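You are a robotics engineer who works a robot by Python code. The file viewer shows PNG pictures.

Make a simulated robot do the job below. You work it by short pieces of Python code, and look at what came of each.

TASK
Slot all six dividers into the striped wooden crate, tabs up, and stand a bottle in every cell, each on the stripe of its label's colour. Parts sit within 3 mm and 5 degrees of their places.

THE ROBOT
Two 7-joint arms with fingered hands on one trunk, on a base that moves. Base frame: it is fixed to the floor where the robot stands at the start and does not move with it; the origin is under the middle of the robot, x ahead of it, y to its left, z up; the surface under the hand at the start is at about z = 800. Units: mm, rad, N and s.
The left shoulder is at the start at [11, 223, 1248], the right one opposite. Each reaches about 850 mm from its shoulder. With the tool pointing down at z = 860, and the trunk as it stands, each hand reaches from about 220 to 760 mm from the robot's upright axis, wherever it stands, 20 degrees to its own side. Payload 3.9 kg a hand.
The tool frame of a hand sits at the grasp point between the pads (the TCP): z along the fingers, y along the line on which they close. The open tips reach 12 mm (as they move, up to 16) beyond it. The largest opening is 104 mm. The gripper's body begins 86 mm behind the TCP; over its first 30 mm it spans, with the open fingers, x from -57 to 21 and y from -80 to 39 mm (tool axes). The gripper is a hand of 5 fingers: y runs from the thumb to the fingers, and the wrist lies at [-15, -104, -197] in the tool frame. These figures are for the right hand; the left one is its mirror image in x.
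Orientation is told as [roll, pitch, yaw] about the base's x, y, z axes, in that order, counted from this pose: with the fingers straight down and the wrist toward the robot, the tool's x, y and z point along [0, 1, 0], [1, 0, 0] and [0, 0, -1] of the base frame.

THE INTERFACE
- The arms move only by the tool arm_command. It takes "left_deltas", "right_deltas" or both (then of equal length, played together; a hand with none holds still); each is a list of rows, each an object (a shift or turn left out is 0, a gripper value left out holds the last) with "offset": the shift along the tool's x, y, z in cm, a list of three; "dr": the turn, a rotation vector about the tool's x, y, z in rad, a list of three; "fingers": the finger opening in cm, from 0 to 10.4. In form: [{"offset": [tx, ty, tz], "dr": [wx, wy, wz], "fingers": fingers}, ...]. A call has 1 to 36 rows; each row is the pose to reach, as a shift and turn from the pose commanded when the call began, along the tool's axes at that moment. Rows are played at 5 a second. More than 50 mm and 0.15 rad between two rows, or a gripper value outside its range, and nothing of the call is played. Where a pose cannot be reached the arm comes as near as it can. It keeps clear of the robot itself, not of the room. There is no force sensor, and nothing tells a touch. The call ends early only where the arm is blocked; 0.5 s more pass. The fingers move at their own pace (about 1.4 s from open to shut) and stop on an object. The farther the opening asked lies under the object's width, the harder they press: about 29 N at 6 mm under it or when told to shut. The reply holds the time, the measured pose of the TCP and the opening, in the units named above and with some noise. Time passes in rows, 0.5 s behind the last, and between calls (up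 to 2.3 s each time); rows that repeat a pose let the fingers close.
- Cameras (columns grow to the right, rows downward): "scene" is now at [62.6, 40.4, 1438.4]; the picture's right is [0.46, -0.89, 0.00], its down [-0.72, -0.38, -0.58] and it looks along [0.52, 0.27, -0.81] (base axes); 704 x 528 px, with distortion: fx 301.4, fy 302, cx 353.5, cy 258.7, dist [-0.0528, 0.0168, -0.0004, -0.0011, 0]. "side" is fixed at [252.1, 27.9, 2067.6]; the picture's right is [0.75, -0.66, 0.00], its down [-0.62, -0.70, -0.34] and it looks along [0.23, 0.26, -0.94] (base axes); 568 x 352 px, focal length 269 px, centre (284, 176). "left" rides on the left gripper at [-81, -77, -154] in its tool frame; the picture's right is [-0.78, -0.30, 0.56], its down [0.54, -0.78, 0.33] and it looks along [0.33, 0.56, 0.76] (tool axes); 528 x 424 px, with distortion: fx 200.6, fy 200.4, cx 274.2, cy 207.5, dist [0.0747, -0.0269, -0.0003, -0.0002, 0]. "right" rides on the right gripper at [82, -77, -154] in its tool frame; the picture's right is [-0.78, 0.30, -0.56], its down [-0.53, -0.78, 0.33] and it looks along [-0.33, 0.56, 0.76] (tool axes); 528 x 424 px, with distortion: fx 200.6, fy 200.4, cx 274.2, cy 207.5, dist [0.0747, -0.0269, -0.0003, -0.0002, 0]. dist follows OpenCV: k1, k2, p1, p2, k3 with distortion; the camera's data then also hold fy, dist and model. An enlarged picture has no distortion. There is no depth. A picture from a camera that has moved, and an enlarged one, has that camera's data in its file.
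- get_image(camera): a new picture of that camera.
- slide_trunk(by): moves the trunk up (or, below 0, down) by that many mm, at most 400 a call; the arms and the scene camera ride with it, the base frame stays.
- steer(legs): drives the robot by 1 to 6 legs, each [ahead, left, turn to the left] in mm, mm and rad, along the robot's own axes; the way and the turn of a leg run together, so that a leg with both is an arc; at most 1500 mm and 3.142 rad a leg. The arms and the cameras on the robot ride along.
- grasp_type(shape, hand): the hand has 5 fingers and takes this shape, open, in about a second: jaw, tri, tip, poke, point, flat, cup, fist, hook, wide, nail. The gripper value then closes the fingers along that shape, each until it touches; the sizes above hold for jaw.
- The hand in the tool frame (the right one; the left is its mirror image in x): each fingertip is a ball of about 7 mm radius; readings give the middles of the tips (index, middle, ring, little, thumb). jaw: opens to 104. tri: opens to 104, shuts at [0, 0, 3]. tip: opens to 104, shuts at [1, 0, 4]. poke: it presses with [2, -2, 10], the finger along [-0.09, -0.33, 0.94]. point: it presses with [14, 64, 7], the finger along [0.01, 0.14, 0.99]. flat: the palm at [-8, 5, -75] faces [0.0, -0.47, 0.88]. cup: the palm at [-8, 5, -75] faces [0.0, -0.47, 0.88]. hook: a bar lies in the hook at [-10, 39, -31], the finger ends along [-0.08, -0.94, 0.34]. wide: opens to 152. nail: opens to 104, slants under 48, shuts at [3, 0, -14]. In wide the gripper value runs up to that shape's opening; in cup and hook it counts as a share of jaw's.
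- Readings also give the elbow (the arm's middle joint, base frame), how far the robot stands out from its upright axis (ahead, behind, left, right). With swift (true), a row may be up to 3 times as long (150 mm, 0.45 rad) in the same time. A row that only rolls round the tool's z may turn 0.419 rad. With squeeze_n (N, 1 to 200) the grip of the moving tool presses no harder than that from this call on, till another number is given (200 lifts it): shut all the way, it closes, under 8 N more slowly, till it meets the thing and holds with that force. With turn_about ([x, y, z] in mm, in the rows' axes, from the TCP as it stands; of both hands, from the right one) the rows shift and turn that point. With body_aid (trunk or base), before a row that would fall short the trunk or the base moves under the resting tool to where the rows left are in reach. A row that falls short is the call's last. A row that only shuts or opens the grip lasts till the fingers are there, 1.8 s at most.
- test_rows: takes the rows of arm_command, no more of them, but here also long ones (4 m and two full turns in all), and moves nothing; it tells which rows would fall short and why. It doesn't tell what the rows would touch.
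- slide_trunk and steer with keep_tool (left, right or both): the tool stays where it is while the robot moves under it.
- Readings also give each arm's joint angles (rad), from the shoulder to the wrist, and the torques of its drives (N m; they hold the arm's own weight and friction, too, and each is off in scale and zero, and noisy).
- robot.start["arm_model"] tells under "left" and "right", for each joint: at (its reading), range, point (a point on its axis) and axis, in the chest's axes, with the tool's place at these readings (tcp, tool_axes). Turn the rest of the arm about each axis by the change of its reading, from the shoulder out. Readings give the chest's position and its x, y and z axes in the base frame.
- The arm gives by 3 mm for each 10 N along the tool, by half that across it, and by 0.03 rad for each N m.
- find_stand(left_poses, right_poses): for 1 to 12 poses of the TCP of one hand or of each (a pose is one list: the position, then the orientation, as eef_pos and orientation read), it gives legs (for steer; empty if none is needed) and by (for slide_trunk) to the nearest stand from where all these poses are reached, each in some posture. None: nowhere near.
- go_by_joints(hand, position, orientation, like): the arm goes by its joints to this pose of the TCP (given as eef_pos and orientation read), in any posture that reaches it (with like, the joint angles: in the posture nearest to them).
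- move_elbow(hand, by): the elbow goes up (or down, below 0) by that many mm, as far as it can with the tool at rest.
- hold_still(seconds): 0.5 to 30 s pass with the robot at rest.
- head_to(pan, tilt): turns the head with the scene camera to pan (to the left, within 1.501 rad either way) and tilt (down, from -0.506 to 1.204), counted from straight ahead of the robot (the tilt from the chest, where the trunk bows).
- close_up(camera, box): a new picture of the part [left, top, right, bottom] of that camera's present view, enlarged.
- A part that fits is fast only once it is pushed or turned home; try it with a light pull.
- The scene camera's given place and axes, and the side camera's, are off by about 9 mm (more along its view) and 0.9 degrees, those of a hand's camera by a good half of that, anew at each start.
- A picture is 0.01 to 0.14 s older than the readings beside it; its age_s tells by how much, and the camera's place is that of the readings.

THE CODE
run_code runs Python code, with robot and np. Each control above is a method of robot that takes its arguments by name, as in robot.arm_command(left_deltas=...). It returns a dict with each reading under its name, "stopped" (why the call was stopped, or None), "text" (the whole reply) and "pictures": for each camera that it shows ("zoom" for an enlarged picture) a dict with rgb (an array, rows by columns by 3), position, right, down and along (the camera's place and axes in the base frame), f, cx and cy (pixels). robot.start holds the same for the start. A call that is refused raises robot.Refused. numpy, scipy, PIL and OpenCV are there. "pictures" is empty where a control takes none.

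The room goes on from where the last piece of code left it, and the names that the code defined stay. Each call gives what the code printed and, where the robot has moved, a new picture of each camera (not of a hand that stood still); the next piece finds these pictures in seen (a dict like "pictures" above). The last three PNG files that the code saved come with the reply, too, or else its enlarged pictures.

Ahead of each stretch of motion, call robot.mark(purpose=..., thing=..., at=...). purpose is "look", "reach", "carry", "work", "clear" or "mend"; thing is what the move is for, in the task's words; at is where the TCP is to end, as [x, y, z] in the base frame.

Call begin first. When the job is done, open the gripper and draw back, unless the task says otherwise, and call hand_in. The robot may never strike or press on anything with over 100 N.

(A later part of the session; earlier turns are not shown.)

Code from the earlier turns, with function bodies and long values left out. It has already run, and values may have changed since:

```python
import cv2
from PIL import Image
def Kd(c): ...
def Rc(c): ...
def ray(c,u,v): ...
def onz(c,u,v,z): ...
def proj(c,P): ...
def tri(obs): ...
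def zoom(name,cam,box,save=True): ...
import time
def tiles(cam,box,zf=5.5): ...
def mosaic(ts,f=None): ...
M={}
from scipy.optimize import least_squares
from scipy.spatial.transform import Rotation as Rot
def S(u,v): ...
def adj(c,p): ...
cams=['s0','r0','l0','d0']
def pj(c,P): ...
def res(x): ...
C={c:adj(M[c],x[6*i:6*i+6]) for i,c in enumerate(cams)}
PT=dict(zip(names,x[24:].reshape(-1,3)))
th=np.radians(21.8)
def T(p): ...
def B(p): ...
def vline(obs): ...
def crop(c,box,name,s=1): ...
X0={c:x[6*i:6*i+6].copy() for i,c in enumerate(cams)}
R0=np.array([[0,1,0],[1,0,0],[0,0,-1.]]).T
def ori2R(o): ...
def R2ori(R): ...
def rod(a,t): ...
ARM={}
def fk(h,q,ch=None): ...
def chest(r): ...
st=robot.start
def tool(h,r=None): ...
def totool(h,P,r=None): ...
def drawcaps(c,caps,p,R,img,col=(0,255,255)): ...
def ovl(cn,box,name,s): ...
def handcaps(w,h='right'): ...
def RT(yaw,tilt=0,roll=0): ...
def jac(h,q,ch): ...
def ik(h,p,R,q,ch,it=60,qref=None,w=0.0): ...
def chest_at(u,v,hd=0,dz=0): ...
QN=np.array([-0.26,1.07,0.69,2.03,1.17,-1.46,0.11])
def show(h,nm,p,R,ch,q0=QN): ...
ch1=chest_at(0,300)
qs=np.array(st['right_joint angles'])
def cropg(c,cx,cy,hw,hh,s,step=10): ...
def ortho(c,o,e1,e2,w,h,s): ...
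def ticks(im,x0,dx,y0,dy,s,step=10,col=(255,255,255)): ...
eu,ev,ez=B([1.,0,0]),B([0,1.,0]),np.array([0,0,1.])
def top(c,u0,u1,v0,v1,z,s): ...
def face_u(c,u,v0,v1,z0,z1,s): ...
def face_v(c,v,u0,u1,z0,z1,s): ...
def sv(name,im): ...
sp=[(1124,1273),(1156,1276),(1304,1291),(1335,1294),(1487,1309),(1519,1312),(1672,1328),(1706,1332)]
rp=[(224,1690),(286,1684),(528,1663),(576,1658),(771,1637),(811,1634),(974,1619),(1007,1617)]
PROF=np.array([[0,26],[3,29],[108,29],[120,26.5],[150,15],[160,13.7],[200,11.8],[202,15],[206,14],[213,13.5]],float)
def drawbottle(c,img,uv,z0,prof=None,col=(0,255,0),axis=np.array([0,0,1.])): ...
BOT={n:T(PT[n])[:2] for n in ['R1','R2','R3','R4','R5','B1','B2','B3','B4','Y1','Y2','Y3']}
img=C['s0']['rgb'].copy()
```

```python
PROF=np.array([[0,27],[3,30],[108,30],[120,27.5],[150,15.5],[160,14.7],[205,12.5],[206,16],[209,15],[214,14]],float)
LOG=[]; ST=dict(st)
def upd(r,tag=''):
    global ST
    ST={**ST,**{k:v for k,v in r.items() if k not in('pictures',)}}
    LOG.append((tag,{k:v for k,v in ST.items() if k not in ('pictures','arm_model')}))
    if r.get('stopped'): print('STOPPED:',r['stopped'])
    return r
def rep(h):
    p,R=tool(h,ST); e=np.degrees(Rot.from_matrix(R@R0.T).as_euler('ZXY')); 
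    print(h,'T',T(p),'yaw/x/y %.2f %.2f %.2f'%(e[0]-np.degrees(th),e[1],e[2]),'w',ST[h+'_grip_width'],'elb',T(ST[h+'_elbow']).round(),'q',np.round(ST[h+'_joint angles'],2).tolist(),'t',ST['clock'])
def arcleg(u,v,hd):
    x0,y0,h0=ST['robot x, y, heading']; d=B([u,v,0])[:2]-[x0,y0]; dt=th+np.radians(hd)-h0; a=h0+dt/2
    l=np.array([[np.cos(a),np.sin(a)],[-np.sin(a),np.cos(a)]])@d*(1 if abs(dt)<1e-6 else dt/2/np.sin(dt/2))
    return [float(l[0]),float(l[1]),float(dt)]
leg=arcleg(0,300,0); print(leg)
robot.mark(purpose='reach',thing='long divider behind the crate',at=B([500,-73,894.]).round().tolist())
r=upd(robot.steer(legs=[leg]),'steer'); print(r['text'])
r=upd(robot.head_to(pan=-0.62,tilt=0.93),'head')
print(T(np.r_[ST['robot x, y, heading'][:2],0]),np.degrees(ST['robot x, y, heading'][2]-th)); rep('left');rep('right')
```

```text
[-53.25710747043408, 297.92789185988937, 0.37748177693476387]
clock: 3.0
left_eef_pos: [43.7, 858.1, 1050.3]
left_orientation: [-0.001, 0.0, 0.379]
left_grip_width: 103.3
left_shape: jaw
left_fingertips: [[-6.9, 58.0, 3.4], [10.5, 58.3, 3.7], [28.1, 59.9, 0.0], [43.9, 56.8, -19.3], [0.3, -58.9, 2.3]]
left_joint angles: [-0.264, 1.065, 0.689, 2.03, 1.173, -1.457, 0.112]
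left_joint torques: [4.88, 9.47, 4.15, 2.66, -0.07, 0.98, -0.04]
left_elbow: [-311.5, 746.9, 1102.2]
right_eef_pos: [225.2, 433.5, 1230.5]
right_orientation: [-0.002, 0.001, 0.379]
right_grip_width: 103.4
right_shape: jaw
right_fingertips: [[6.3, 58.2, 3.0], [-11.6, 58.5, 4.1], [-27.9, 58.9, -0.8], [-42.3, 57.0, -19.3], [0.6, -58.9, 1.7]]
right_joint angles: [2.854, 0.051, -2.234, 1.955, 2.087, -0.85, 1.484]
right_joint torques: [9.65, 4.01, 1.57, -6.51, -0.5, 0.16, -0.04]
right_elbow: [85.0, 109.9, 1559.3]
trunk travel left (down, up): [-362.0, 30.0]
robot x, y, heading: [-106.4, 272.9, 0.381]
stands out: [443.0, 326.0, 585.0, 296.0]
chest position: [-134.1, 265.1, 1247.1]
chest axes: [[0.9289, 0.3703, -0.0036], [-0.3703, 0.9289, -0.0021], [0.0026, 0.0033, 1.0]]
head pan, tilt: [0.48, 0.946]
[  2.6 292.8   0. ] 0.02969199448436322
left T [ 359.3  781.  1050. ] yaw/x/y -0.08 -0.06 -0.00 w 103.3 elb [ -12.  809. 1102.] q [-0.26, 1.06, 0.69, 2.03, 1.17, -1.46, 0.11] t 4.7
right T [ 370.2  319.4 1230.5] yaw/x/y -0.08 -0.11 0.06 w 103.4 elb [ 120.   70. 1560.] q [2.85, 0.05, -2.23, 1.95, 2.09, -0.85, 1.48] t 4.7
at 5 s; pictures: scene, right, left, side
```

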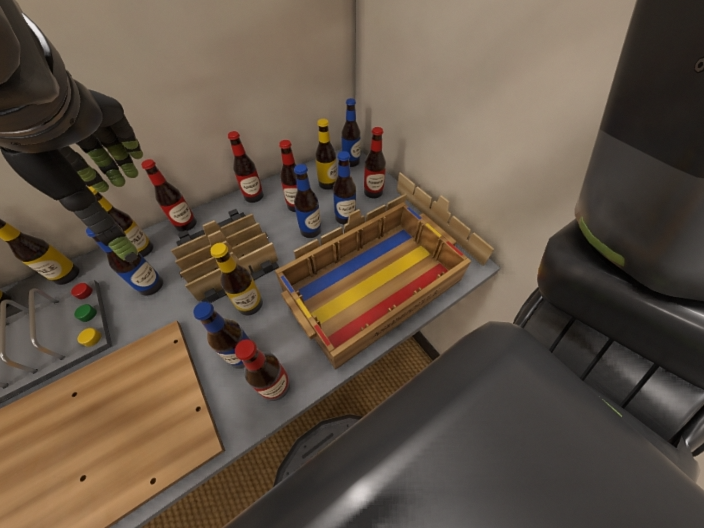

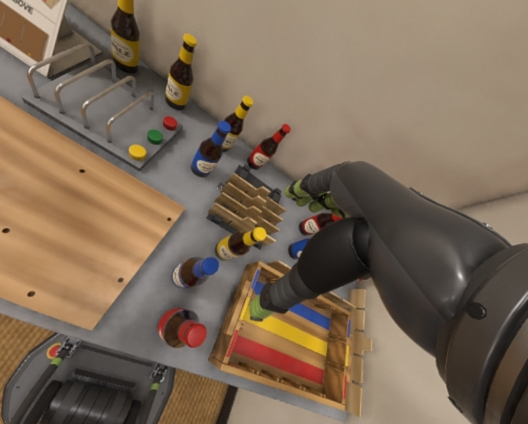

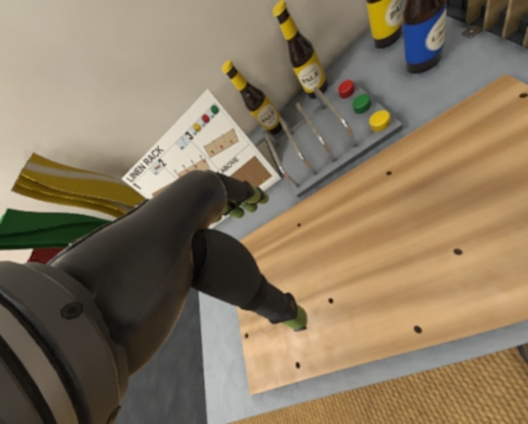

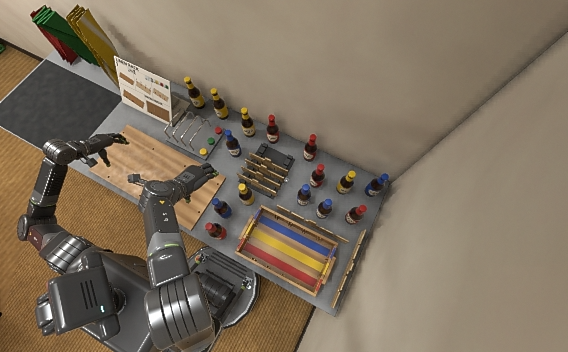

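```python
CAM={'s':'scene','r':'right','l':'left','d':'side'}
def grab(name,box,zf=5):
    M[name]=mosaic(tiles(CAM[name[0]],box,zf)); M[name]['st']={k:v for k,v in ST.items() if k not in('pictures','arm_model')}; return M[name]
t=time.time()
grab('s1',[0,90,510,410],5); grab('r1',[0,0,385,424],4); grab('l1',[200,0,528,350],4); grab('d1',[170,65,400,325],5.5)
print(time.time()-t)
def mount(c,m,dv=None):
    m=np.array(m,float)+(0 if dv is None else dv)
    c=dict(c); R=Rc(c); U,_,Vt=np.linalg.svd(R); R=U@Vt
    c['position']=np.array(c['position'],float)+R.T@m[:3]; R=Rot.from_rotvec(m[3:]).as_matrix().T@R
    c['right'],c['down'],c['along']=R; return c
MO={k[0]:np.r_[Rc(M[k])@X0[k][:3],Rc(M[k])@X0[k][3:]] for k in cams}
def cc(n): return mount(M[n],MO[n[0]],DV.get(n))
DV={}
def cratepts(g,n=1):
    "edge samples of the coloured marks: point, outward normal, colour; g=(p,sw,lh,b0,b1,H)"
    p,sw,lh,b0,b1,H=g; out=[]
    for k,col in ((-1,'R'),(0,'Y'),(1,'B')):
        for sg in (-1,1):
            for b in np.linspace(-165,165,23): out.append((k*p+sg*sw,b,0,sg,0,col))
            for e in (-1,1):
                for f in (-.7,-.35,0,.35,.7): out.append((k*p+f*lh,e*(b1 if sg>0 else b0),H,0,e*sg,col))
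                for f in (.35,.65): out.append((k*p+sg*lh,e*(b0+(b1-b0)*f),H,sg,0,col))
    A=np.array([o[:5] for o in out],float); return A[:,:3],np.c_[A[:,3:5],np.zeros(len(A))],np.array([o[5] for o in out])
def crate2base(cp,P,vec=False):
    R=Rot.from_euler('z',th+cp[3]).as_matrix(); return np.asarray(P,float)@R.T+(0 if vec else B(cp[:3]))
def colscore(rgb,col):
    r,g,b=[rgb[...,i].astype(float) for i in range(3)]; s=r+g+b+20
    return {'R':(r-1.5*g+.2*b)/s,'Y':(g-b)/s,'B':(b-r)/s}[col]
def iscol(rgb,col):
    r,g,b=[float(v) for v in rgb]
    return {'R':r>1.9*g and r>1.7*b and r>40,'Y':g>2.1*b and g>.68*r and r>g and r>60,'B':b>1.35*r and b>1.15*g and b>35,'W':r>g*1.1 and g>b*1.1 and r<1.85*g and g<2.3*b and r>45}[col]
def samp(img,uv):
    uv=np.asarray(uv,np.float32); sh=uv.shape[:-1]; uv=uv.reshape(-1,1,2) if uv.ndim!=3 else uv
    return cv2.remap(img,uv[...,0],uv[...,1],cv2.INTER_LINEAR).reshape(*sh,3)
def crate_edges(c,cp,g,rng_mm=3.5):
    P,N,col=cratepts(g); W=crate2base(cp,P); Nw=crate2base(cp,N,True); Tw=np.cross(Nw,ez); obs=[]
    s=np.arange(-rng_mm-1.5,rng_mm+1.51,.1)
    for i in range(len(P)):
        if (W[i]-c['position'])@c['along']<30: continue
        uv=pj(c,W[i]+s[:,None,None]*Nw[i]+np.linspace(-1,1,5)[None,:,None]*Tw[i])
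        H_,W_=c['rgb'].shape[:2]
        if uv.min()<2 or uv[...,0].max()>W_-3 or uv[...,1].max()>H_-3: continue
        pr=samp(c['rgb'],uv).astype(float).mean(1); sc=np.convolve(colscore(pr,col[i]),np.ones(5)/5,'same')
        d=sc[:-14]-sc[14:]; d[:8]=-9;d[-8:]=-9; j=int(np.argmax(d))+7
        if d.max()<.06 or not iscol(pr[j-12],col[i]) or not iscol(pr[j+12],'W'): continue
        a,b=pr[j-12],pr[j+12]; al=np.clip((pr[j-12:j+13]-b)@(a-b)/((a-b)@(a-b)),0,1); se=s[j-12]+(al.sum()-.5)*.1
        q=pj(c,W[i]+se*Nw[i]); tq=pj(c,W[i]+se*Nw[i]+Tw[i])-q; n=np.array([-tq[1],tq[0]]);n/=np.linalg.norm(n)
        obs.append((i,q[0],q[1],n[0],n[1]))
    return np.array(obs).reshape(-1,5)
G=np.array([70.8,17.7,24.8,180.,187.8,74.5]); CP=np.array([351.,-21.2,811.7,0.002])
def crate_res(c,cp,g,o):
    if len(o)==0: return np.zeros(0)
    P=crate2base(cp,cratepts(g)[0][o[:,0].astype(int)]); return ((pj(c,P)-o[:,1:3])*o[:,3:5]).sum(1)
for n in ['s0','r0','l0','d0','s1','r1','d1']:
    o=crate_edges(cc(n),CP,G,6); print(n,len(o),np.std(crate_res(cc(n),CP,G,o)).round(1))
img=np.hstack([top(cc(n),230,480,-230,190,886.2,1.3) for n in ('s1','r1','d1')]); sv('h1',img)
```

```text
55.18604516983032
s0 219 2.2
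r0 196 0.6
l0 26 0.7
d0 116 1.1
s1 203 3.4
r1 159 4.2
d1 195 1.0
at 5 s; pictures: h1.png
```

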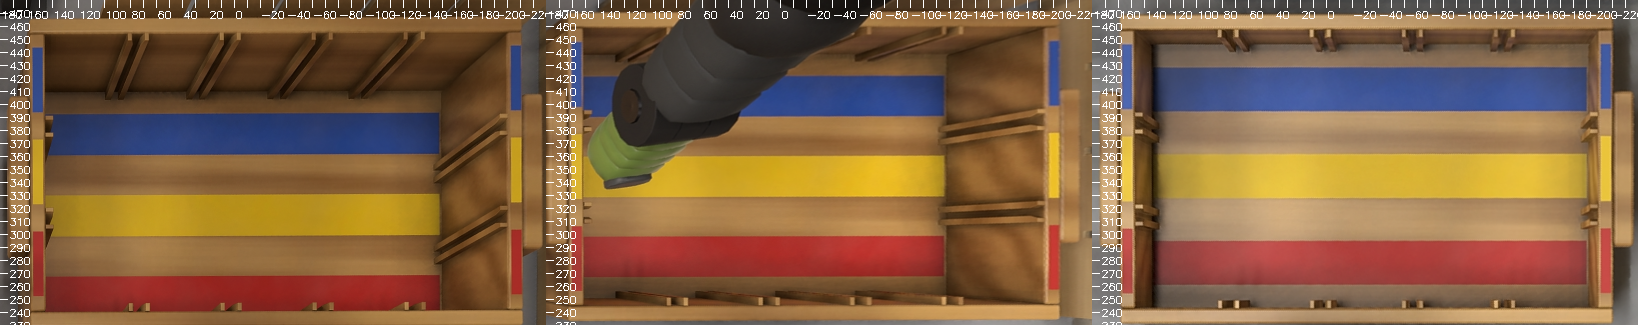

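```python
CAPG=np.array([1015.,14.0,15.8,7.5]) # top z, top radius, skirt radius, skirt depth
def cap_support(c,P,cg,nrm):
    "support distance of the cap outline along image normals"
    an=np.linspace(0,2*np.pi,48,endpoint=False); ci=np.c_[np.cos(an),np.sin(an),0*an]
    Q=np.vstack([P+cg[1]*ci,P+cg[2]*ci-[0,0,cg[3]]]); uv=pj(c,Q); d=nrm@uv.T
    return d.max(1),uv[d.argmax(1)]
def cap_edges(c,P,col,cg=None,rng_mm=4):
    cg=CAPG if cg is None else cg
    dep=(P-c['position'])@c['along']
    if dep<40: return np.zeros((0,4))
    an=np.linspace(0,2*np.pi,24,endpoint=False); nrm=np.c_[np.cos(an),np.sin(an)]
    d,pt=cap_support(c,P,cg,nrm); k_=c['f']/dep; s=np.arange(-rng_mm-1.5,rng_mm+1.51,.1); obs=[]; H_,W_=c['rgb'].shape[:2]
    for n,p in zip(nrm,pt):
        tt=np.array([-n[1],n[0]]); uv=p+k_*(s[:,None,None]*n+np.linspace(-.6,.6,3)[None,:,None]*tt)
        if uv.min()<2 or uv[...,0].max()>W_-3 or uv[...,1].max()>H_-3: continue
        pr=samp(c['rgb'],uv).astype(float).mean(1)
        r,g,b=pr.T; sc={'R':r-1.3*g,'Y':(g+r)/2-1.3*b,'B':b-1.1*r}[col]; sc=np.convolve(sc,np.ones(3)/3,'same')
        dd=sc[:-12]-sc[12:]; dd[:8]=-999;dd[-8:]=-999; j=int(np.argmax(dd))+6
        if dd.max()<22 or not iscol(pr[j-11],col) or (iscol(pr[j+11],col) and pr[j+11].sum()>.6*pr[j-11].sum()): continue
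        a,b=sc[j-10],sc[j+10]; al=np.clip((sc[j-10:j+11]-b)/(a-b),0,1); se=s[j-10]+(al.sum()-.5)*.1
        q=p+k_*se*n; obs.append((*q,*n))
    return np.array(obs).reshape(-1,4)
def cap_res(c,P,o,cg=None):
    cg=CAPG if cg is None else cg
    return cap_support(c,P,cg,o[:,2:])[0]-(o[:,:2]*o[:,2:]).sum(1)
EO={};CO={}
def detect(n,rng=4,bots=None):
    c=cc(n); EO[n]=crate_edges(c,CP,G,rng); CO[n]={}
    for b in (BOT if bots is None else bots):
        o=cap_edges(c,B([*BOT[b],CAPG[0]]),b[0],rng_mm=rng)
        if len(o)>=12: CO[n][b]=o
SIGM={'s':(6,.009),'d':(6,.009),'r':(3,.005),'l':(3,.005)}
TIPOBS=[]
def bundle(views,verbose=True):
    global CP,G,CAPG
    bn=list(BOT); ms='srld'; nv=len(views)
    def unpack(x):
        mo={m:x[6*i:6*i+6] for i,m in enumerate(ms)}; j=24
        dv={v:x[j+6*i:j+6*i+6] for i,v in enumerate(views)}; j+=6*nv
        return mo,dv,x[j:j+4],x[j+4:j+10],x[j+10:j+14],dict(zip(bn,x[j+14:].reshape(-1,2)))
    def res(x,split=False):
        mo,dv,cp,g,cg,bt=unpack(x); r=[]; D={}; P=crate2base(cp,cratepts(g)[0])
        for v in views:
            c=mount(M[v],mo[v[0]],dv[v]); o=EO[v]; a=((pj(c,P[o[:,0].astype(int)])-o[:,1:3])*o[:,3:5]).sum(1)
            b=[cap_res(c,B([*bt[k],cg[0]]),oo,cg) for k,oo in CO[v].items()]; b=np.concatenate(b) if b else np.zeros(0)
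            D[v]=(a,b); r+=[a/.8,b/1.5]
            for vv,Pk,uv in TIPOBS:
                if vv==v: r.append((pj(c,Pk)-uv)/(c['f']/np.linalg.norm(Pk-c['position'])*.6))
        if split: return D
        pr=[np.r_[mo[m][:3]/SIGM[m][0],mo[m][3:]/SIGM[m][1]] for m in ms]+[np.r_[dv[v][:3]/(.02 if v[0]=='d' else .5),dv[v][3:]/(2e-5 if v[0]=='d' else .0012)] for v in views]
        r=np.concatenate(r); r=np.sign(r)*np.sqrt(np.log1p(r*r))
        return np.r_[r,np.concatenate(pr),np.concatenate([(bt[k]-BOT[k])/20 for k in bn])]
    x0=np.r_[np.concatenate([MO[m] for m in ms]),np.concatenate([DV.get(v,np.zeros(6)) for v in views]),CP,G,CAPG,np.concatenate([BOT[k] for k in bn])]
    so=least_squares(res,x0,x_scale='jac',max_nfev=25)
    mo,dv,CP,G,CAPG,bt=unpack(so.x); MO.update(mo); DV.update(dv); BOT.update(bt)
    if verbose:
        for m in ms: print(m,MO[m][:3],np.degrees(MO[m][3:]).round(2).tolist())
        for v,(a,b) in res(so.x,True).items(): print(v,len(a),'%.2f'%np.median(np.abs(a)) if len(a) else '',len(b),'%.2f'%np.median(np.abs(b)) if len(b) else '',DV[v][:3].round(2).tolist(),np.degrees(DV[v][3:]).round(2).tolist())
        print('CP',CP[:3],np.degrees(CP[3]).round(3),'G',G.round(2).tolist(),'cap',CAPG)
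VIEWS=['s0','r0','l0','d0','s1','r1','l1','d1']
t=time.time()
for rng in (6,2.5):
    for n in VIEWS: detect(n,rng)
    bundle(VIEWS,rng<3)
print({k:v.round(1).tolist() for k,v in BOT.items()}); print({v:list(CO[v]) for v in VIEWS}); print(time.time()-t)
```

```text
s [ 3.1  0.4 -1.4] [-0.17, -0.04, 0.13]
r [-4.7  6.2 -2.3] [-0.26, -0.36, 0.15]
l [ 0.1 -0.8 -0.7] [0.36, 0.49, 0.1]
d [ 1.7 -9.5 -5. ] [-0.02, -0.42, 0.04]
s0 219 0.08 264 0.13 [0.18, -0.01, 0.11] [0.0, 0.0, -0.0]
r0 197 0.09 166 0.13 [-0.1, -0.29, -0.44] [0.01, -0.06, 0.01]
l0 26 0.06 118 0.35 [0.14, -0.24, -0.07] [0.06, 0.05, 0.03]
d0 113 0.12 354 0.14 [0.0, -0.0, -0.0] [0.0, 0.0, -0.0]
s1 192 0.09 256 0.15 [-0.15, 0.01, -0.12] [-0.01, -0.0, 0.0]
r1 173 0.19 165 0.19 [-0.03, 0.46, 0.38] [-0.02, 0.04, 0.0]
l1 0  48 0.47 [-0.14, 0.22, 0.05] [-0.04, -0.02, -0.02]
d1 193 0.13 353 0.14 [-0.0, 0.0, 0.0] [-0.0, -0.0, 0.0]
CP [347.7 -20.  811.1] -0.116 G [70.99, 17.96, 24.97, 180.55, 188.52, 73.91] cap [1014.8   13.7   15.5    6.2]
{'R1': [273.3, 286.7], 'R2': [701.8, -5.1], 'R3': [614.7, -229.5], 'R4': [817.1, 84.7], 'R5': [824.1, 296.7], 'B1': [370.9, 316.4], 'B2': [591.2, 13.0], 'B3': [575.8, -95.3], 'B4': [783.2, -263.4], 'Y1': [473.9, 250.9], 'Y2': [732.1, -135.2], 'Y3': [800.6, 426.7], 'Y4': [829.7, 610.3], 'Y5': [829.8, 761.8], 'B5': [666.8, 434.9]}
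{'s0': ['R1', 'R2', 'R4', 'R5', 'B1', 'B2', 'B3', 'Y1', 'Y2', 'Y3', 'Y4'], 'r0': ['R2', 'R3', 'R4', 'B2', 'B3', 'B4', 'Y2'], 'l0': ['R2', 'R4', 'R5', 'B1', 'B2', 'Y1'], 'd0': ['R1', 'R2', 'R3', 'R4', 'R5', 'B1', 'B2', 'B3', 'B4', 'Y1', 'Y2', 'Y3', 'Y4', 'Y5', 'B5'], 's1': ['R1', 'R2', 'R3', 'R4', 'R5', 'B1', 'B2', 'B3', 'B4', 'Y1', 'Y2'], 'r1': ['R1', 'R5', 'B1', 'Y1', 'Y3', 'Y4', 'B5'], 'l1': ['Y4', 'Y5'], 'd1': ['R1', 'R2', 'R3', 'R4', 'R5', 'B1', 'B2', 'B3', 'B4', 'Y1', 'Y2', 'Y3', 'Y4', 'Y5', 'B5']}
50.90431618690491
at 5 s; pictures: none, as the robot has not moved
```

```python
DG=dict(L=177.,S=106.,H=70.,t=3.,tb=19.6,tt=15.,TH=100.)
def outline(kind):
    h=DG[kind];H=DG['H'];p=71.; o=[(-h,3),(-h+3,0)]
    if kind=='S':
        for s in (-p/2,p/2): o+=[(s-6.3,0),(s-3.3,6),(s-3.3,36),(s+3.3,36),(s+3.3,6),(s+6.3,0)]
    o+=[(h-3,0),(h,3),(h,H)]
    sl=lambda s:[(s+6.3,H),(s+3.3,H-6),(s+3.3,H-36),(s-3.3,H-36),(s-3.3,H-6),(s-6.3,H)]
    if kind=='L': o+=sl(1.5*p)+sl(.5*p)
    o+=[(DG['tb'],H),(DG['tt'],DG['TH']),(-DG['tt'],DG['TH']),(-DG['tb'],H)]
    if kind=='L': o+=sl(-.5*p)+sl(-1.5*p)
    o+=[(-h,H)]
    return np.array(o,float)
def divsamples(kind,step=5):
    o=outline(kind); out=[]
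    for a,b in zip(o,np.roll(o,-1,0)):
        d=b-a; l=np.linalg.norm(d); d=d/l; nn=np.array([d[1],0,-d[0]])
        if l<8: continue
        inslot=abs(d[0])<.01 and abs(a[0])<DG[kind]-1
        for t in np.linspace(2.5,l-2.5,max(2,int(l/step))):
            q=a+d*t
            for sg in (-1,1): out.append([q[0],sg*DG['t'],q[1],d[0],0,d[1],*nn,sg,inslot])
    for x_,z_,nn in [(DG[kind],DG['H'],(.7,0,.7)),(-DG[kind],DG['H'],(-.7,0,.7)),(DG['tt'],DG['TH'],(.7,0,.7)),(-DG['tt'],DG['TH'],(-.7,0,.7))]:
        for y_ in (-1,1): out.append([x_,y_,z_,0,1,0,*nn,0,0])
    return np.array(out,float)
def DR(yaw,lean=0,pitch=0):
    "divider frame: X along v (yaw 0), Z up; angles deg"
    return Rot.from_euler('z',th+np.radians(yaw)+np.pi/2).as_matrix()@Rot.from_euler('XY',np.radians([lean,pitch])).as_matrix()
def Dang(R):
    e=np.degrees(Rot.from_matrix(Rot.from_euler('z',-th-np.pi/2).as_matrix()@R).as_euler('ZXY')); return e
def segdist(o,P,a,b):
    "least distance between the sight lines o->P (N) and a segment a-b"
    best=np.full(len(P),1e9); d=P-o; L=np.linalg.norm(d,axis=1); d=d/L[:,None]
    for t in np.linspace(0,1,max(2,int(np.linalg.norm(b-a)/6)+1)):
        q=a+(b-a)*t-o; s=np.clip(d@q,25,L); best=np.minimum(best,np.linalg.norm(q-s[:,None]*d,axis=1))
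    return best
def robotcaps(s_):
    caps=[]
    for h in ('left','right'):
        p,R=tool(h,s_); caps+=[(p+R@a,p+R@b,r) for a,b,r in handcaps(s_[h+'_grip_width'],h)]
        P=fk(h,s_[h+'_joint angles'],chest(s_))[2]; caps+=[(P[1],P[3],55),(P[3],P[5],45)]
    return caps
def boxhit(o,P,lo,hi):
    d=P-o; d=np.where(np.abs(d)<1e-9,1e-9,d); t0=(np.array(lo)-o)/d; t1=(np.array(hi)-o)/d
    a=np.minimum(t0,t1).max(1); b=np.maximum(t0,t1).min(1); return (a<b)&(a<.999)&(b>0)
def crateboxes():
    return [([-119.5,-190.5,-10],[-107.5,190.5,74]),([107.5,-190.5,-10],[119.5,190.5,74]),([-119.5,-190.5,-10],[119.5,-178.5,74]),([-119.5,178.5,-10],[119.5,190.5,74])]
def base2crate(P): return (np.asarray(P)-B(CP[:3]))@Rot.from_euler('z',th+CP[3]).as_matrix()
DIV={}; BZ={}
def visible(c,W,skip=None):
    o=c['position']; ok=(W-o)@c['along']>30; uv=pj(c,W); H_,W_=c['rgb'].shape[:2]
    ok&=(uv[:,0]>15)&(uv[:,1]>15)&(uv[:,0]<W_-15)&(uv[:,1]<H_-15)
    for a,b,r in robotcaps(c.get('st',st)):
        if np.linalg.norm((a+b)/2-o)<45 or min(np.linalg.norm(a-o),np.linalg.norm(b-o))<r+3: continue
        ok&=segdist(o,W,a,b)>r+1.5
    for k,b in BOT.items():
        if k==skip: continue
        z0=BZ.get(k,801.); ok&=segdist(o,W,B([*b,z0+20]),B([*b,z0+110]))>32; ok&=segdist(o,W,B([*b,z0+130]),B([*b,z0+205]))>19
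    for lo,hi in crateboxes(): ok&=~boxhit(base2crate(o),base2crate(W),lo,hi)
    for k,(kind,p,R) in DIV.items():
        if k==skip: continue
        ol,Wl=(o-p)@R,(W-p)@R
        ok&=~boxhit(ol,Wl,[-DG[kind]-1,-4,0],[DG[kind]+1,4,71.5])&~boxhit(ol,Wl,[-20,-4,70],[20,4,101])
    return ok
def divvis(c,kind,p,R,skip):
    A=divsamples(kind); W=p+A[:,:3]@R.T; v=c['position']-W; v/=np.linalg.norm(v,axis=1)[:,None]
    fy=(v@R[:,1])*A[:,9]; fn=((A[:,6:9]@R.T)*v).sum(1)
    ok=((fy>.04)|((fn>.12)&(A[:,10]==0)))&~((A[:,10]==1)&(fy<.3))&~((fy>0)&(fn>0)&(np.minimum(fy,fn)<.1))&visible(c,W,skip)
    return A[ok]
def gradimg(c,sig):
    key='g%.1f'%sig; src=c['rgb']
    I=np.log(cv2.GaussianBlur(src.astype(np.float32),(0,0),sig)+12)
    return np.dstack([cv2.Sobel(I,cv2.CV_32F,1,0)/8]),np.dstack([cv2.Sobel(I,cv2.CV_32F,0,1)/8])
def fitdiv(name,kind,p,R,views,rngs=(2.6,1.5,1.),coarse=0,free=(1,1,1,1,1,1),verbose=True,prior=None):
    cs=[cc(v) for v in views]; free=np.array(free,bool); piv=np.array([0,0,70.])
    def mv(p,R,x):
        xx=np.zeros(6); xx[free]=x; R2=R@Rot.from_rotvec(xx[3:]/100).as_matrix(); return p+R@(piv+xx[:3])-R2@piv,R2
    GI=[gradimg(c,1.0) for c in cs]
    def geom(c,A,p,R):
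        W=p+A[:,:3]@R.T; uv=pj(c,W); t=pj(c,W+A[:,3:6]@R.T)-uv; t/=np.linalg.norm(t,axis=1)[:,None]+1e-9
        return uv,np.c_[-t[:,1],t[:,0]],c['f']/((W-c['position'])@c['along'])
    if coarse:
        GC=[gradimg(c,max(1.,.9*c['f']/np.linalg.norm(p-c['position']))) for c in cs]; As=[divvis(c,kind,p,R,name) for c in cs]
        def sc(x):
            p2,R2=mv(p,R,x); s=0
            for c,A,(gx,gy) in zip(cs,As,GC):
                if len(A)<3: continue
                uv,n,k_=geom(c,A,p2,R2); g=np.linalg.norm(samp(gx,uv)*n[:,:1]+samp(gy,uv)*n[:,1:],axis=1)*k_; s+=np.minimum(g,.25).sum()
            return -s
        from scipy.optimize import differential_evolution
        cb=np.array(coarse if np.ndim(coarse) else [coarse]*3+[coarse*1.5,coarse*.5,coarse*.5],float)[free]
        so=differential_evolution(sc,[(-b,b) for b in cb],popsize=14,maxiter=70,tol=1e-3,seed=0,polish=False); p,R=mv(p,R,so.x)
    for rg in rngs:
        OBS=[]
        for c,(gx,gy) in zip(cs,GI):
            A=divvis(c,kind,p,R,name)
            if len(A)<3: OBS.append(None); continue
            uv,n,k_=geom(c,A,p,R); s=np.linspace(-1,1,41); U=uv[:,None]+(s[None]*np.maximum(rg*k_,1.6)[:,None])[...,None]*n[:,None]
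            g=np.linalg.norm(samp(gx,U)*n[:,None,:1]+samp(gy,U)*n[:,None,1:],axis=2); j=(g*np.exp(-s**2*.7)).argmax(1); i=np.arange(len(A))
            for _ in range(10):
                j=np.clip(j+(g[i,np.minimum(j+1,40)]>g[i,j]).astype(int)-(g[i,np.maximum(j-1,0)]>g[i,j]).astype(int),0,40)
            ok=(j>0)&(j<40)&(g[i,j]>.025); OBS.append((A[ok],U[i,j][ok],n[ok],k_[ok]))
        def res(x):
            p2,R2=mv(p,R,x); return np.concatenate([((pj(c,p2+o[0][:,:3]@R2.T)-o[1])*o[2]).sum(1)/o[3]/.3 for c,o in zip(cs,OBS) if o is not None]+[x/20])
        so=least_squares(res,np.zeros(free.sum()),loss='cauchy'); p,R=mv(p,R,so.x)
    DIV[name]=(kind,p,R)
    if verbose:
        h=DG[kind]; print(name,'tab top',T(p+R@[0,0,100]),'ang',Dang(R).round(2).tolist(),'bottom ends',T(p+R@[h,0,0]),T(p+R@[-h,0,0]),'n',[0 if o is None else len(o[0]) for o in OBS],'med %.2f'%(np.median(np.abs(so.fun))*.3))
    return p,R
def drawdiv(c,img,kind,p,R,col=(0,255,0),off=(0,0),s=1):
    o=outline(kind)
    for sg in (-1,1):
        uv=(pj(c,p+np.c_[o[:,0],np.full(len(o),sg*DG['t']),o[:,1]]@R.T)-off+.5)*s-.5
        cv2.polylines(img,[(uv*8).round().astype(np.int32)],True,col,1,cv2.LINE_AA,3)
def viewdiv(name,v,width=800,pad=25):
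    kind,p,R=DIV[name]; c=cc(v); o=outline(kind); uv=pj(c,p+np.c_[o[:,0],0*o[:,0],o[:,1]]@R.T); H_,W_=c['rgb'].shape[:2]
    x0,y0=np.maximum(uv.min(0)-pad,0).astype(int); x1,y1=np.minimum(uv.max(0)+pad,[W_,H_]).astype(int); s=width/max(x1-x0,y1-y0)
    im=cv2.resize(c['rgb'][y0:y1,x0:x1],None,fx=s,fy=s,interpolation=cv2.INTER_CUBIC); drawdiv(c,im,kind,p,R,off=(x0,y0),s=s); return im
def hcat(ims):
    H=max(i.shape[0] for i in ims); return np.hstack([np.pad(i,((0,H-i.shape[0]),(0,4),(0,0))) for i in ims])
DIV={'A':('L',B([497.6,-72,801.]),DR(0)),'B':('L',B([400.7,-293.5,801.]),DR(-90))}
for i in range(4): DIV['S%d'%(i+1)]=('S',B([550+40*i,243,805.]),DR(0))
t=time.time()
for k in DIV: fitdiv(k,*DIV[k],['s0','r0','l0','s1','r1','d1'],coarse=4)
print(time.time()-t)
sv('h1',hcat([viewdiv('A','s1',750),viewdiv('B','s1',600)])); sv('h2',hcat([viewdiv('S1','r1',600),viewdiv('S4','d1',600)]))
```

```text
A tab top [497.8 -72.  900.7] ang [-0.7, -0.45, 0.08] bottom ends [500.7 104.8 800.5] [ 496.4 -249.2  801. ] n [179, 243, 137, 180, 61, 232] med 0.29
B tab top [ 400.8 -294.7  900.4] ang [-90.78, -0.52, -0.01] bottom ends [ 577.8 -298.   800.4] [ 223.8 -293.2  800.3] n [288, 226, 0, 252, 174, 227] med 0.26
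S1 tab top [551.  243.6 905.6] ang [-0.79, -0.36, -0.02] bottom ends [553.1 349.6 805.6] [550.1 137.7 805.5] n [151, 92, 144, 123, 120, 168] med 0.24
S2 tab top [590.9 243.1 905.6] ang [-0.78, -0.42, 0.04] bottom ends [593.1 349.  805.5] [590.2 137.1 805.6] n [107, 86, 153, 82, 124, 165] med 0.23
S3 tab top [631.  242.5 905.6] ang [-0.81, -0.21, 0.04] bottom ends [632.9 348.4 805.5] [629.9 136.4 805.6] n [129, 98, 128, 97, 119, 162] med 0.20
S4 tab top [671.  242.1 905.7] ang [-0.81, -0.23, 0.03] bottom ends [672.9 348.  805.7] [669.9 136.  805.8] n [134, 105, 123, 98, 116, 170] med 0.19
43.043458461761475
at 5 s; pictures: h1.png, h2.png
```

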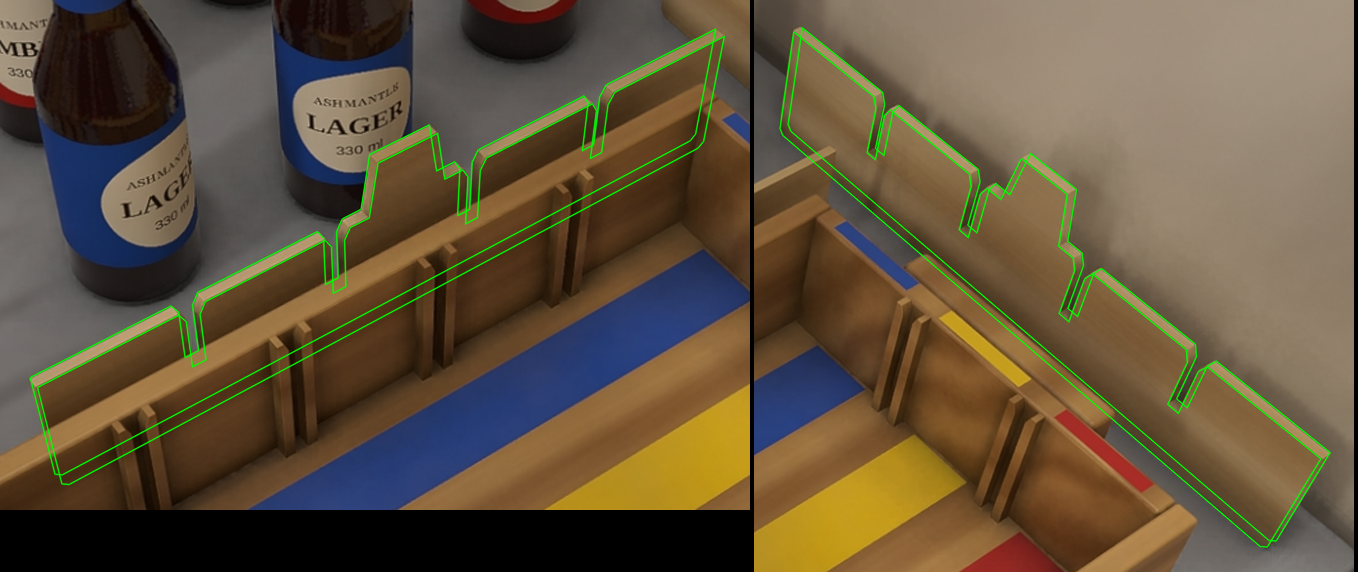

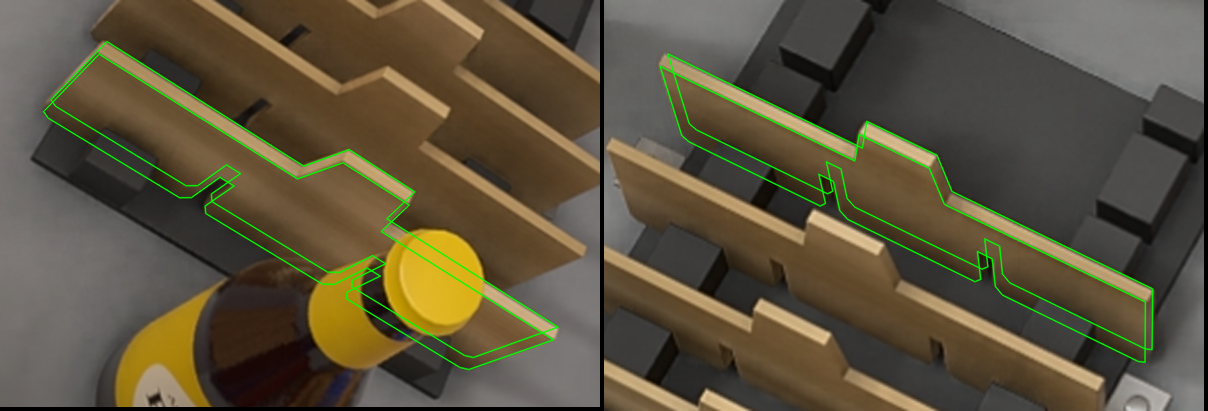

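```python
def swivel(h,p,R,q,ch,n=60,step=.06):
    q,e=ik(h,p,R,q,ch); out=[q]; rg=ARM[h]['rg']
    for sg in (1,-1):
        qq=q.copy(); prev=None; L=[]
        for i in range(n):
            J=jac(h,qq,ch)[4]; nv=np.linalg.svd(J)[2][-1]
            if prev is None: nv=nv*sg*np.sign(nv[2])
            elif nv@prev<0: nv=-nv
            prev=nv; q2=qq+nv*step*2
            if (q2<rg[:,0]).any() or (q2>rg[:,1]).any(): break
            qq,e=ik(h,p,R,q2,ch,10)
            if e>1: break
            L.append(qq)
        out=(out+L) if sg>0 else (L[::-1]+out)
    return out
ch=chest(ST); pA=B([470,-73,1090.])
sw=swivel('right',pA,RT(-.8),np.array([0.63,0.81,-0.04,1.93,0.82,-1.76,0.29]),ch)
for q in sw[::4]: print(np.round(q,2).tolist(),T(fk('right',q,ch)[2][3]).round())
qe=min(sw,key=lambda q:abs(fk('right',q,ch)[2][3][2]-1150)); qs=np.array(ST['right_joint angles']); print(qe.round(2).tolist())
for t in np.linspace(0,1,9):
    q=qs+(qe-qs)*t; p,R,P,A=fk('right',q,ch); cp=[(T(p+R@a),r) for c in handcaps(104) for a,r in ((c[0],c[2]),(c[1],c[2]))]
    print(T(p).round(),np.degrees(R2ori(R)).round(),T(P[3]).round(),'min z %.0f min v %.0f max v %.0f'%(min(a[2]-r for a,r in cp),min(a[1]-r for a,r in cp),max(a[1]+r for a,r in cp)))
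```

```text
[2.45, 1.23, -2.49, 1.95, 1.35, -0.9, 0.78] [ 104. -234. 1331.]
[2.17, 1.3, -2.13, 1.95, 1.29, -1.02, 0.74] [ 105. -241. 1296.]
[1.86, 1.33, -1.77, 1.95, 1.26, -1.11, 0.71] [ 107. -244. 1271.]
[1.55, 1.34, -1.42, 1.95, 1.22, -1.18, 0.69] [ 109. -244. 1249.]
[1.25, 1.31, -1.06, 1.95, 1.18, -1.26, 0.65] [ 113. -242. 1224.]
[0.96, 1.24, -0.71, 1.95, 1.12, -1.36, 0.61] [ 119. -236. 1192.]
[0.74, 1.09, -0.37, 1.95, 1.03, -1.52, 0.52] [ 133. -218. 1144.]
[0.64, 0.86, -0.11, 1.95, 0.86, -1.73, 0.37] [ 157. -178. 1087.]
[0.64, 0.61, 0.09, 1.95, 0.64, -1.92, 0.16] [ 188. -119. 1044.]
[0.74, 1.09, -0.37, 1.95, 1.03, -1.52, 0.52]
[ 371.  316. 1231.] [ 0. -0. 22.] [ 120.   70. 1558.] min z 1219 min v 247 max v 425
[ 344.  350. 1211.] [ 3.  6. 37.] [ 193.   29. 1520.] min z 1192 min v 250 max v 430
[ 336.  364. 1214.] [ 9.  7. 49.] [ 249.  -12. 1462.] min z 1194 min v 232 max v 410
[ 354.  356. 1225.] [15.  3. 55.] [ 283.  -52. 1391.] min z 1207 min v 195 max v 401
[ 394.  319. 1228.] [19. -2. 55.] [ 292.  -91. 1316.] min z 1213 min v 139 max v 365
[ 442.  253. 1211.] [20. -5. 49.] [ 276. -129. 1246.] min z 1194 min v 71 max v 294
[ 479.  160. 1173.] [18. -6. 40.] [ 239. -163. 1191.] min z 1156 min v -3 max v 193
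[ 491.   47. 1127.] [11. -3. 31.] [ 188. -193. 1156.] min z 1112 min v -76 max v 108
[ 470.  -73. 1090.] [-0.  0. 21.] [ 133. -218. 1144.] min z 1079 min v -141 max v 37
at 5 s; pictures: none, as the robot has not moved
```

```python
CMD={h:tool(h,ST) for h in ('left','right')}; GW={'left':103.3,'right':103.4}
def mkrows(h,poses):
    p0,R_=CMD[h]; rows=[]
    for p,R,w in poses:
        row={'offset':[float(v) for v in (R_.T@(p-p0))/10],'dr':[float(v) for v in Rot.from_matrix(R_.T@R).as_rotvec()]}
        if w is not None: row['fingers']=float(np.clip(w/10,0,10.4))
        rows.append(row)
    return rows
from scipy.spatial.transform import Slerp
def path(h,wps,vmax=45,wmax=.13,blend=25,amax=16,v_end=None,start=None):
    "wps: (T-frame point, R, opening or None[, top speed mm/row]); rounded corners, eased ends -> list of poses"
    p0,R_=start[:2] if start else CMD[h]; Ps=[p0]+[B(np.array(w[0],float)) for w in wps]; Rs=[R_]+[w[1] for w in wps]; Ws=[start[2] if start else GW[h]]
    for w in wps: Ws.append(Ws[-1] if w[2] is None else w[2])
    Vs=[w[3] if len(w)>3 else vmax for w in wps]
    L=[max(np.linalg.norm(Ps[i+1]-Ps[i]),np.linalg.norm(Rot.from_matrix(Rs[i].T@Rs[i+1]).as_rotvec())*vmax/wmax,1e-3) for i in range(len(wps))]
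    sk=np.r_[0,np.cumsum(L)]; s=np.linspace(0,sk[-1],max(int(sk[-1]*2),20)); Ps=np.array(Ps)
    P=np.c_[[np.interp(s,sk,Ps[:,i]) for i in range(3)]].T
    for i in range(1,len(wps)):
        b=min(blend if np.ndim(blend)==0 else blend[i-1],L[i-1]/2,L[i]/2); m=np.abs(s-sk[i])<b
        if b<.5: continue
        t=((s[m]-sk[i]+b)/(2*b))[:,None]; a=Ps[i]+(Ps[i-1]-Ps[i])*b/L[i-1]; c=Ps[i]+(Ps[i+1]-Ps[i])*b/L[i]
        P[m]=(1-t)**2*a+2*t*(1-t)*Ps[i]+t*t*c
    v=np.array(Vs,float)[np.clip(np.searchsorted(sk,s,'right')-1,0,len(L)-1)]; v[0]=min(v[0],amax*.5); v[-1]=min(v[-1],v_end or amax*.4); ds=s[1]-s[0]
    for i in range(1,len(s)): v[i]=min(v[i],np.sqrt(v[i-1]**2+2*amax*ds))
    for i in range(len(s)-2,-1,-1): v[i]=min(v[i],np.sqrt(v[i+1]**2+2*amax*ds))
    tt=np.r_[0,np.cumsum(ds/((v[1:]+v[:-1])/2))]; n=max(1,int(np.ceil(tt[-1]))); sr=np.interp(np.arange(1,n+1)*tt[-1]/n,tt,s); sr=np.minimum(sr,sk[-1])
    RR=Slerp(sk,Rot.from_matrix(np.array(Rs)))(sr).as_matrix()
    return [(np.array([np.interp(a,s,P[:,i]) for i in range(3)]),RR[j],float(np.interp(a,sk,Ws))) for j,a in enumerate(sr)]
def play(h,poses,tag='',fingers=True,**kw):
    for i in range(0,len(poses),36):
        ps=poses[i:i+36]; ps2=[(p,R,w if fingers else None) for p,R,w in ps]
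        r=upd(robot.arm_command(**{h+'_deltas':mkrows(h,ps2)},**kw),tag)
        CMD[h]=(ps[-1][0].copy(),ps[-1][1].copy())
        if fingers and ps[-1][2] is not None: GW[h]=ps[-1][2]
        p,R=tool(h,ST); e=p-CMD[h][0]; er=np.degrees(Rot.from_matrix(R@CMD[h][1].T).as_rotvec())
        extra=[l for l in r['text'].split('\n') if not any(l.startswith(k) for k in ('clock','left_','right_','trunk travel','robot x','stands out','chest ','head pan'))]
        if extra: print(extra)
        print(tag,len(ps),'rows; off',T(e),T(er).round(2).tolist())
        if r['stopped'] or np.linalg.norm(e)>8:
            rep(h); raise RuntimeError('move did not end as planned')
    rep(h); return r
RA=RT(-.75)
r=upd(robot.go_by_joints(hand='right',position=pA.tolist(),orientation=R2ori(RA).tolist(),like=qe.tolist()),'gbj'); rep('right')
CMD['right']=(pA.copy(),RA.copy())
print('off',T(tool('right',ST)[0]-pA))
if np.linalg.norm(tool('right',ST)[0]-pA)<3:
    ps=path('right',[([482,-72,960],RA,26)],vmax=24); print(len(ps))
    r=play('right',ps,'down'); print(ST['right_fingertips'])
```

```text
right T [ 470.4  -73.4 1089.5] yaw/x/y -0.60 0.00 0.06 w 103.4 elb [ 133. -219. 1147.] q [0.75, 1.1, -0.39, 1.95, 1.03, -1.51, 0.52] t 9.3
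off [ 0.4 -0.4 -0.5]
7
["right joints allow a turn about the tool's z of: [2.443, -3.142]"]
down 7 rows; off [ 2.5  0.1 -0.6] [0.0, 0.06, 0.15]
right T [484.5 -71.9 959.4] yaw/x/y -0.60 0.00 0.06 w 23.2 elb [ 107. -212. 1106.] q [0.48, 1.05, -0.45, 1.87, 0.84, -1.21, 0.52] t 12.0
[[6.3, 19.3, 3.8], [-11.3, 19.3, 3.7], [-27.1, 21.3, -0.4], [-42.4, 23.4, -11.7], [0.0, -19.9, 2.9]]
at 12 s; pictures: scene, right, side
```

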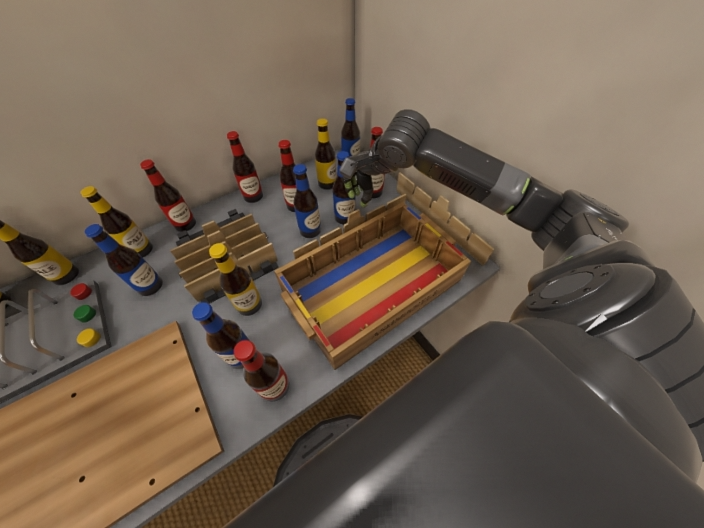

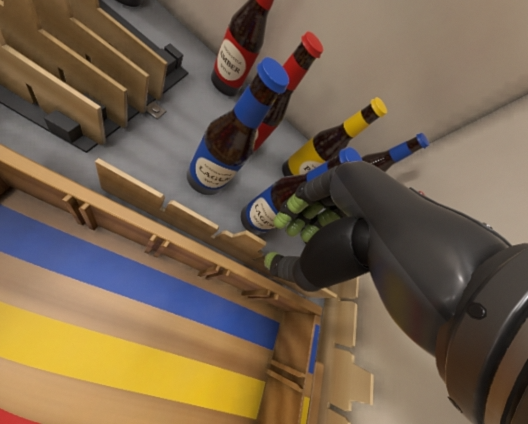

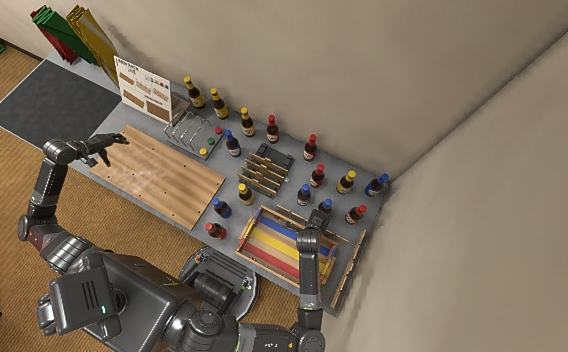

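```python
grab('s2',[270,110,510,370],5.5); grab('r2',[0,20,400,424],4); grab('d2',[235,160,375,310],5.8)
def around(v,P,half,s,caps=False,h='right'):
    c=cc(v); uv=pj(c,P); img=c['rgb'].copy()
    if caps: drawcaps(c,handcaps(c['st'][h+'_grip_width']+2,h),*tool(h,c['st']),img)
    return cropg(dict(rgb=img),uv[0],uv[1],half,half,s,step=10 if s>=2.5 else 20)
p,R=tool('right',ST)
sv('h1',hcat([around('s2',p+R@[0,10,-40],130,3),around('d2',p+R@[0,10,-40],110,3.5)]))
sv('h2',hcat([around('r2',p+R@[0,10,-25],220,2),around('s2',p+R@[0,10,-40],130,3,True)]))
```

```text
at 12 s; pictures: h1.png, h2.png
```

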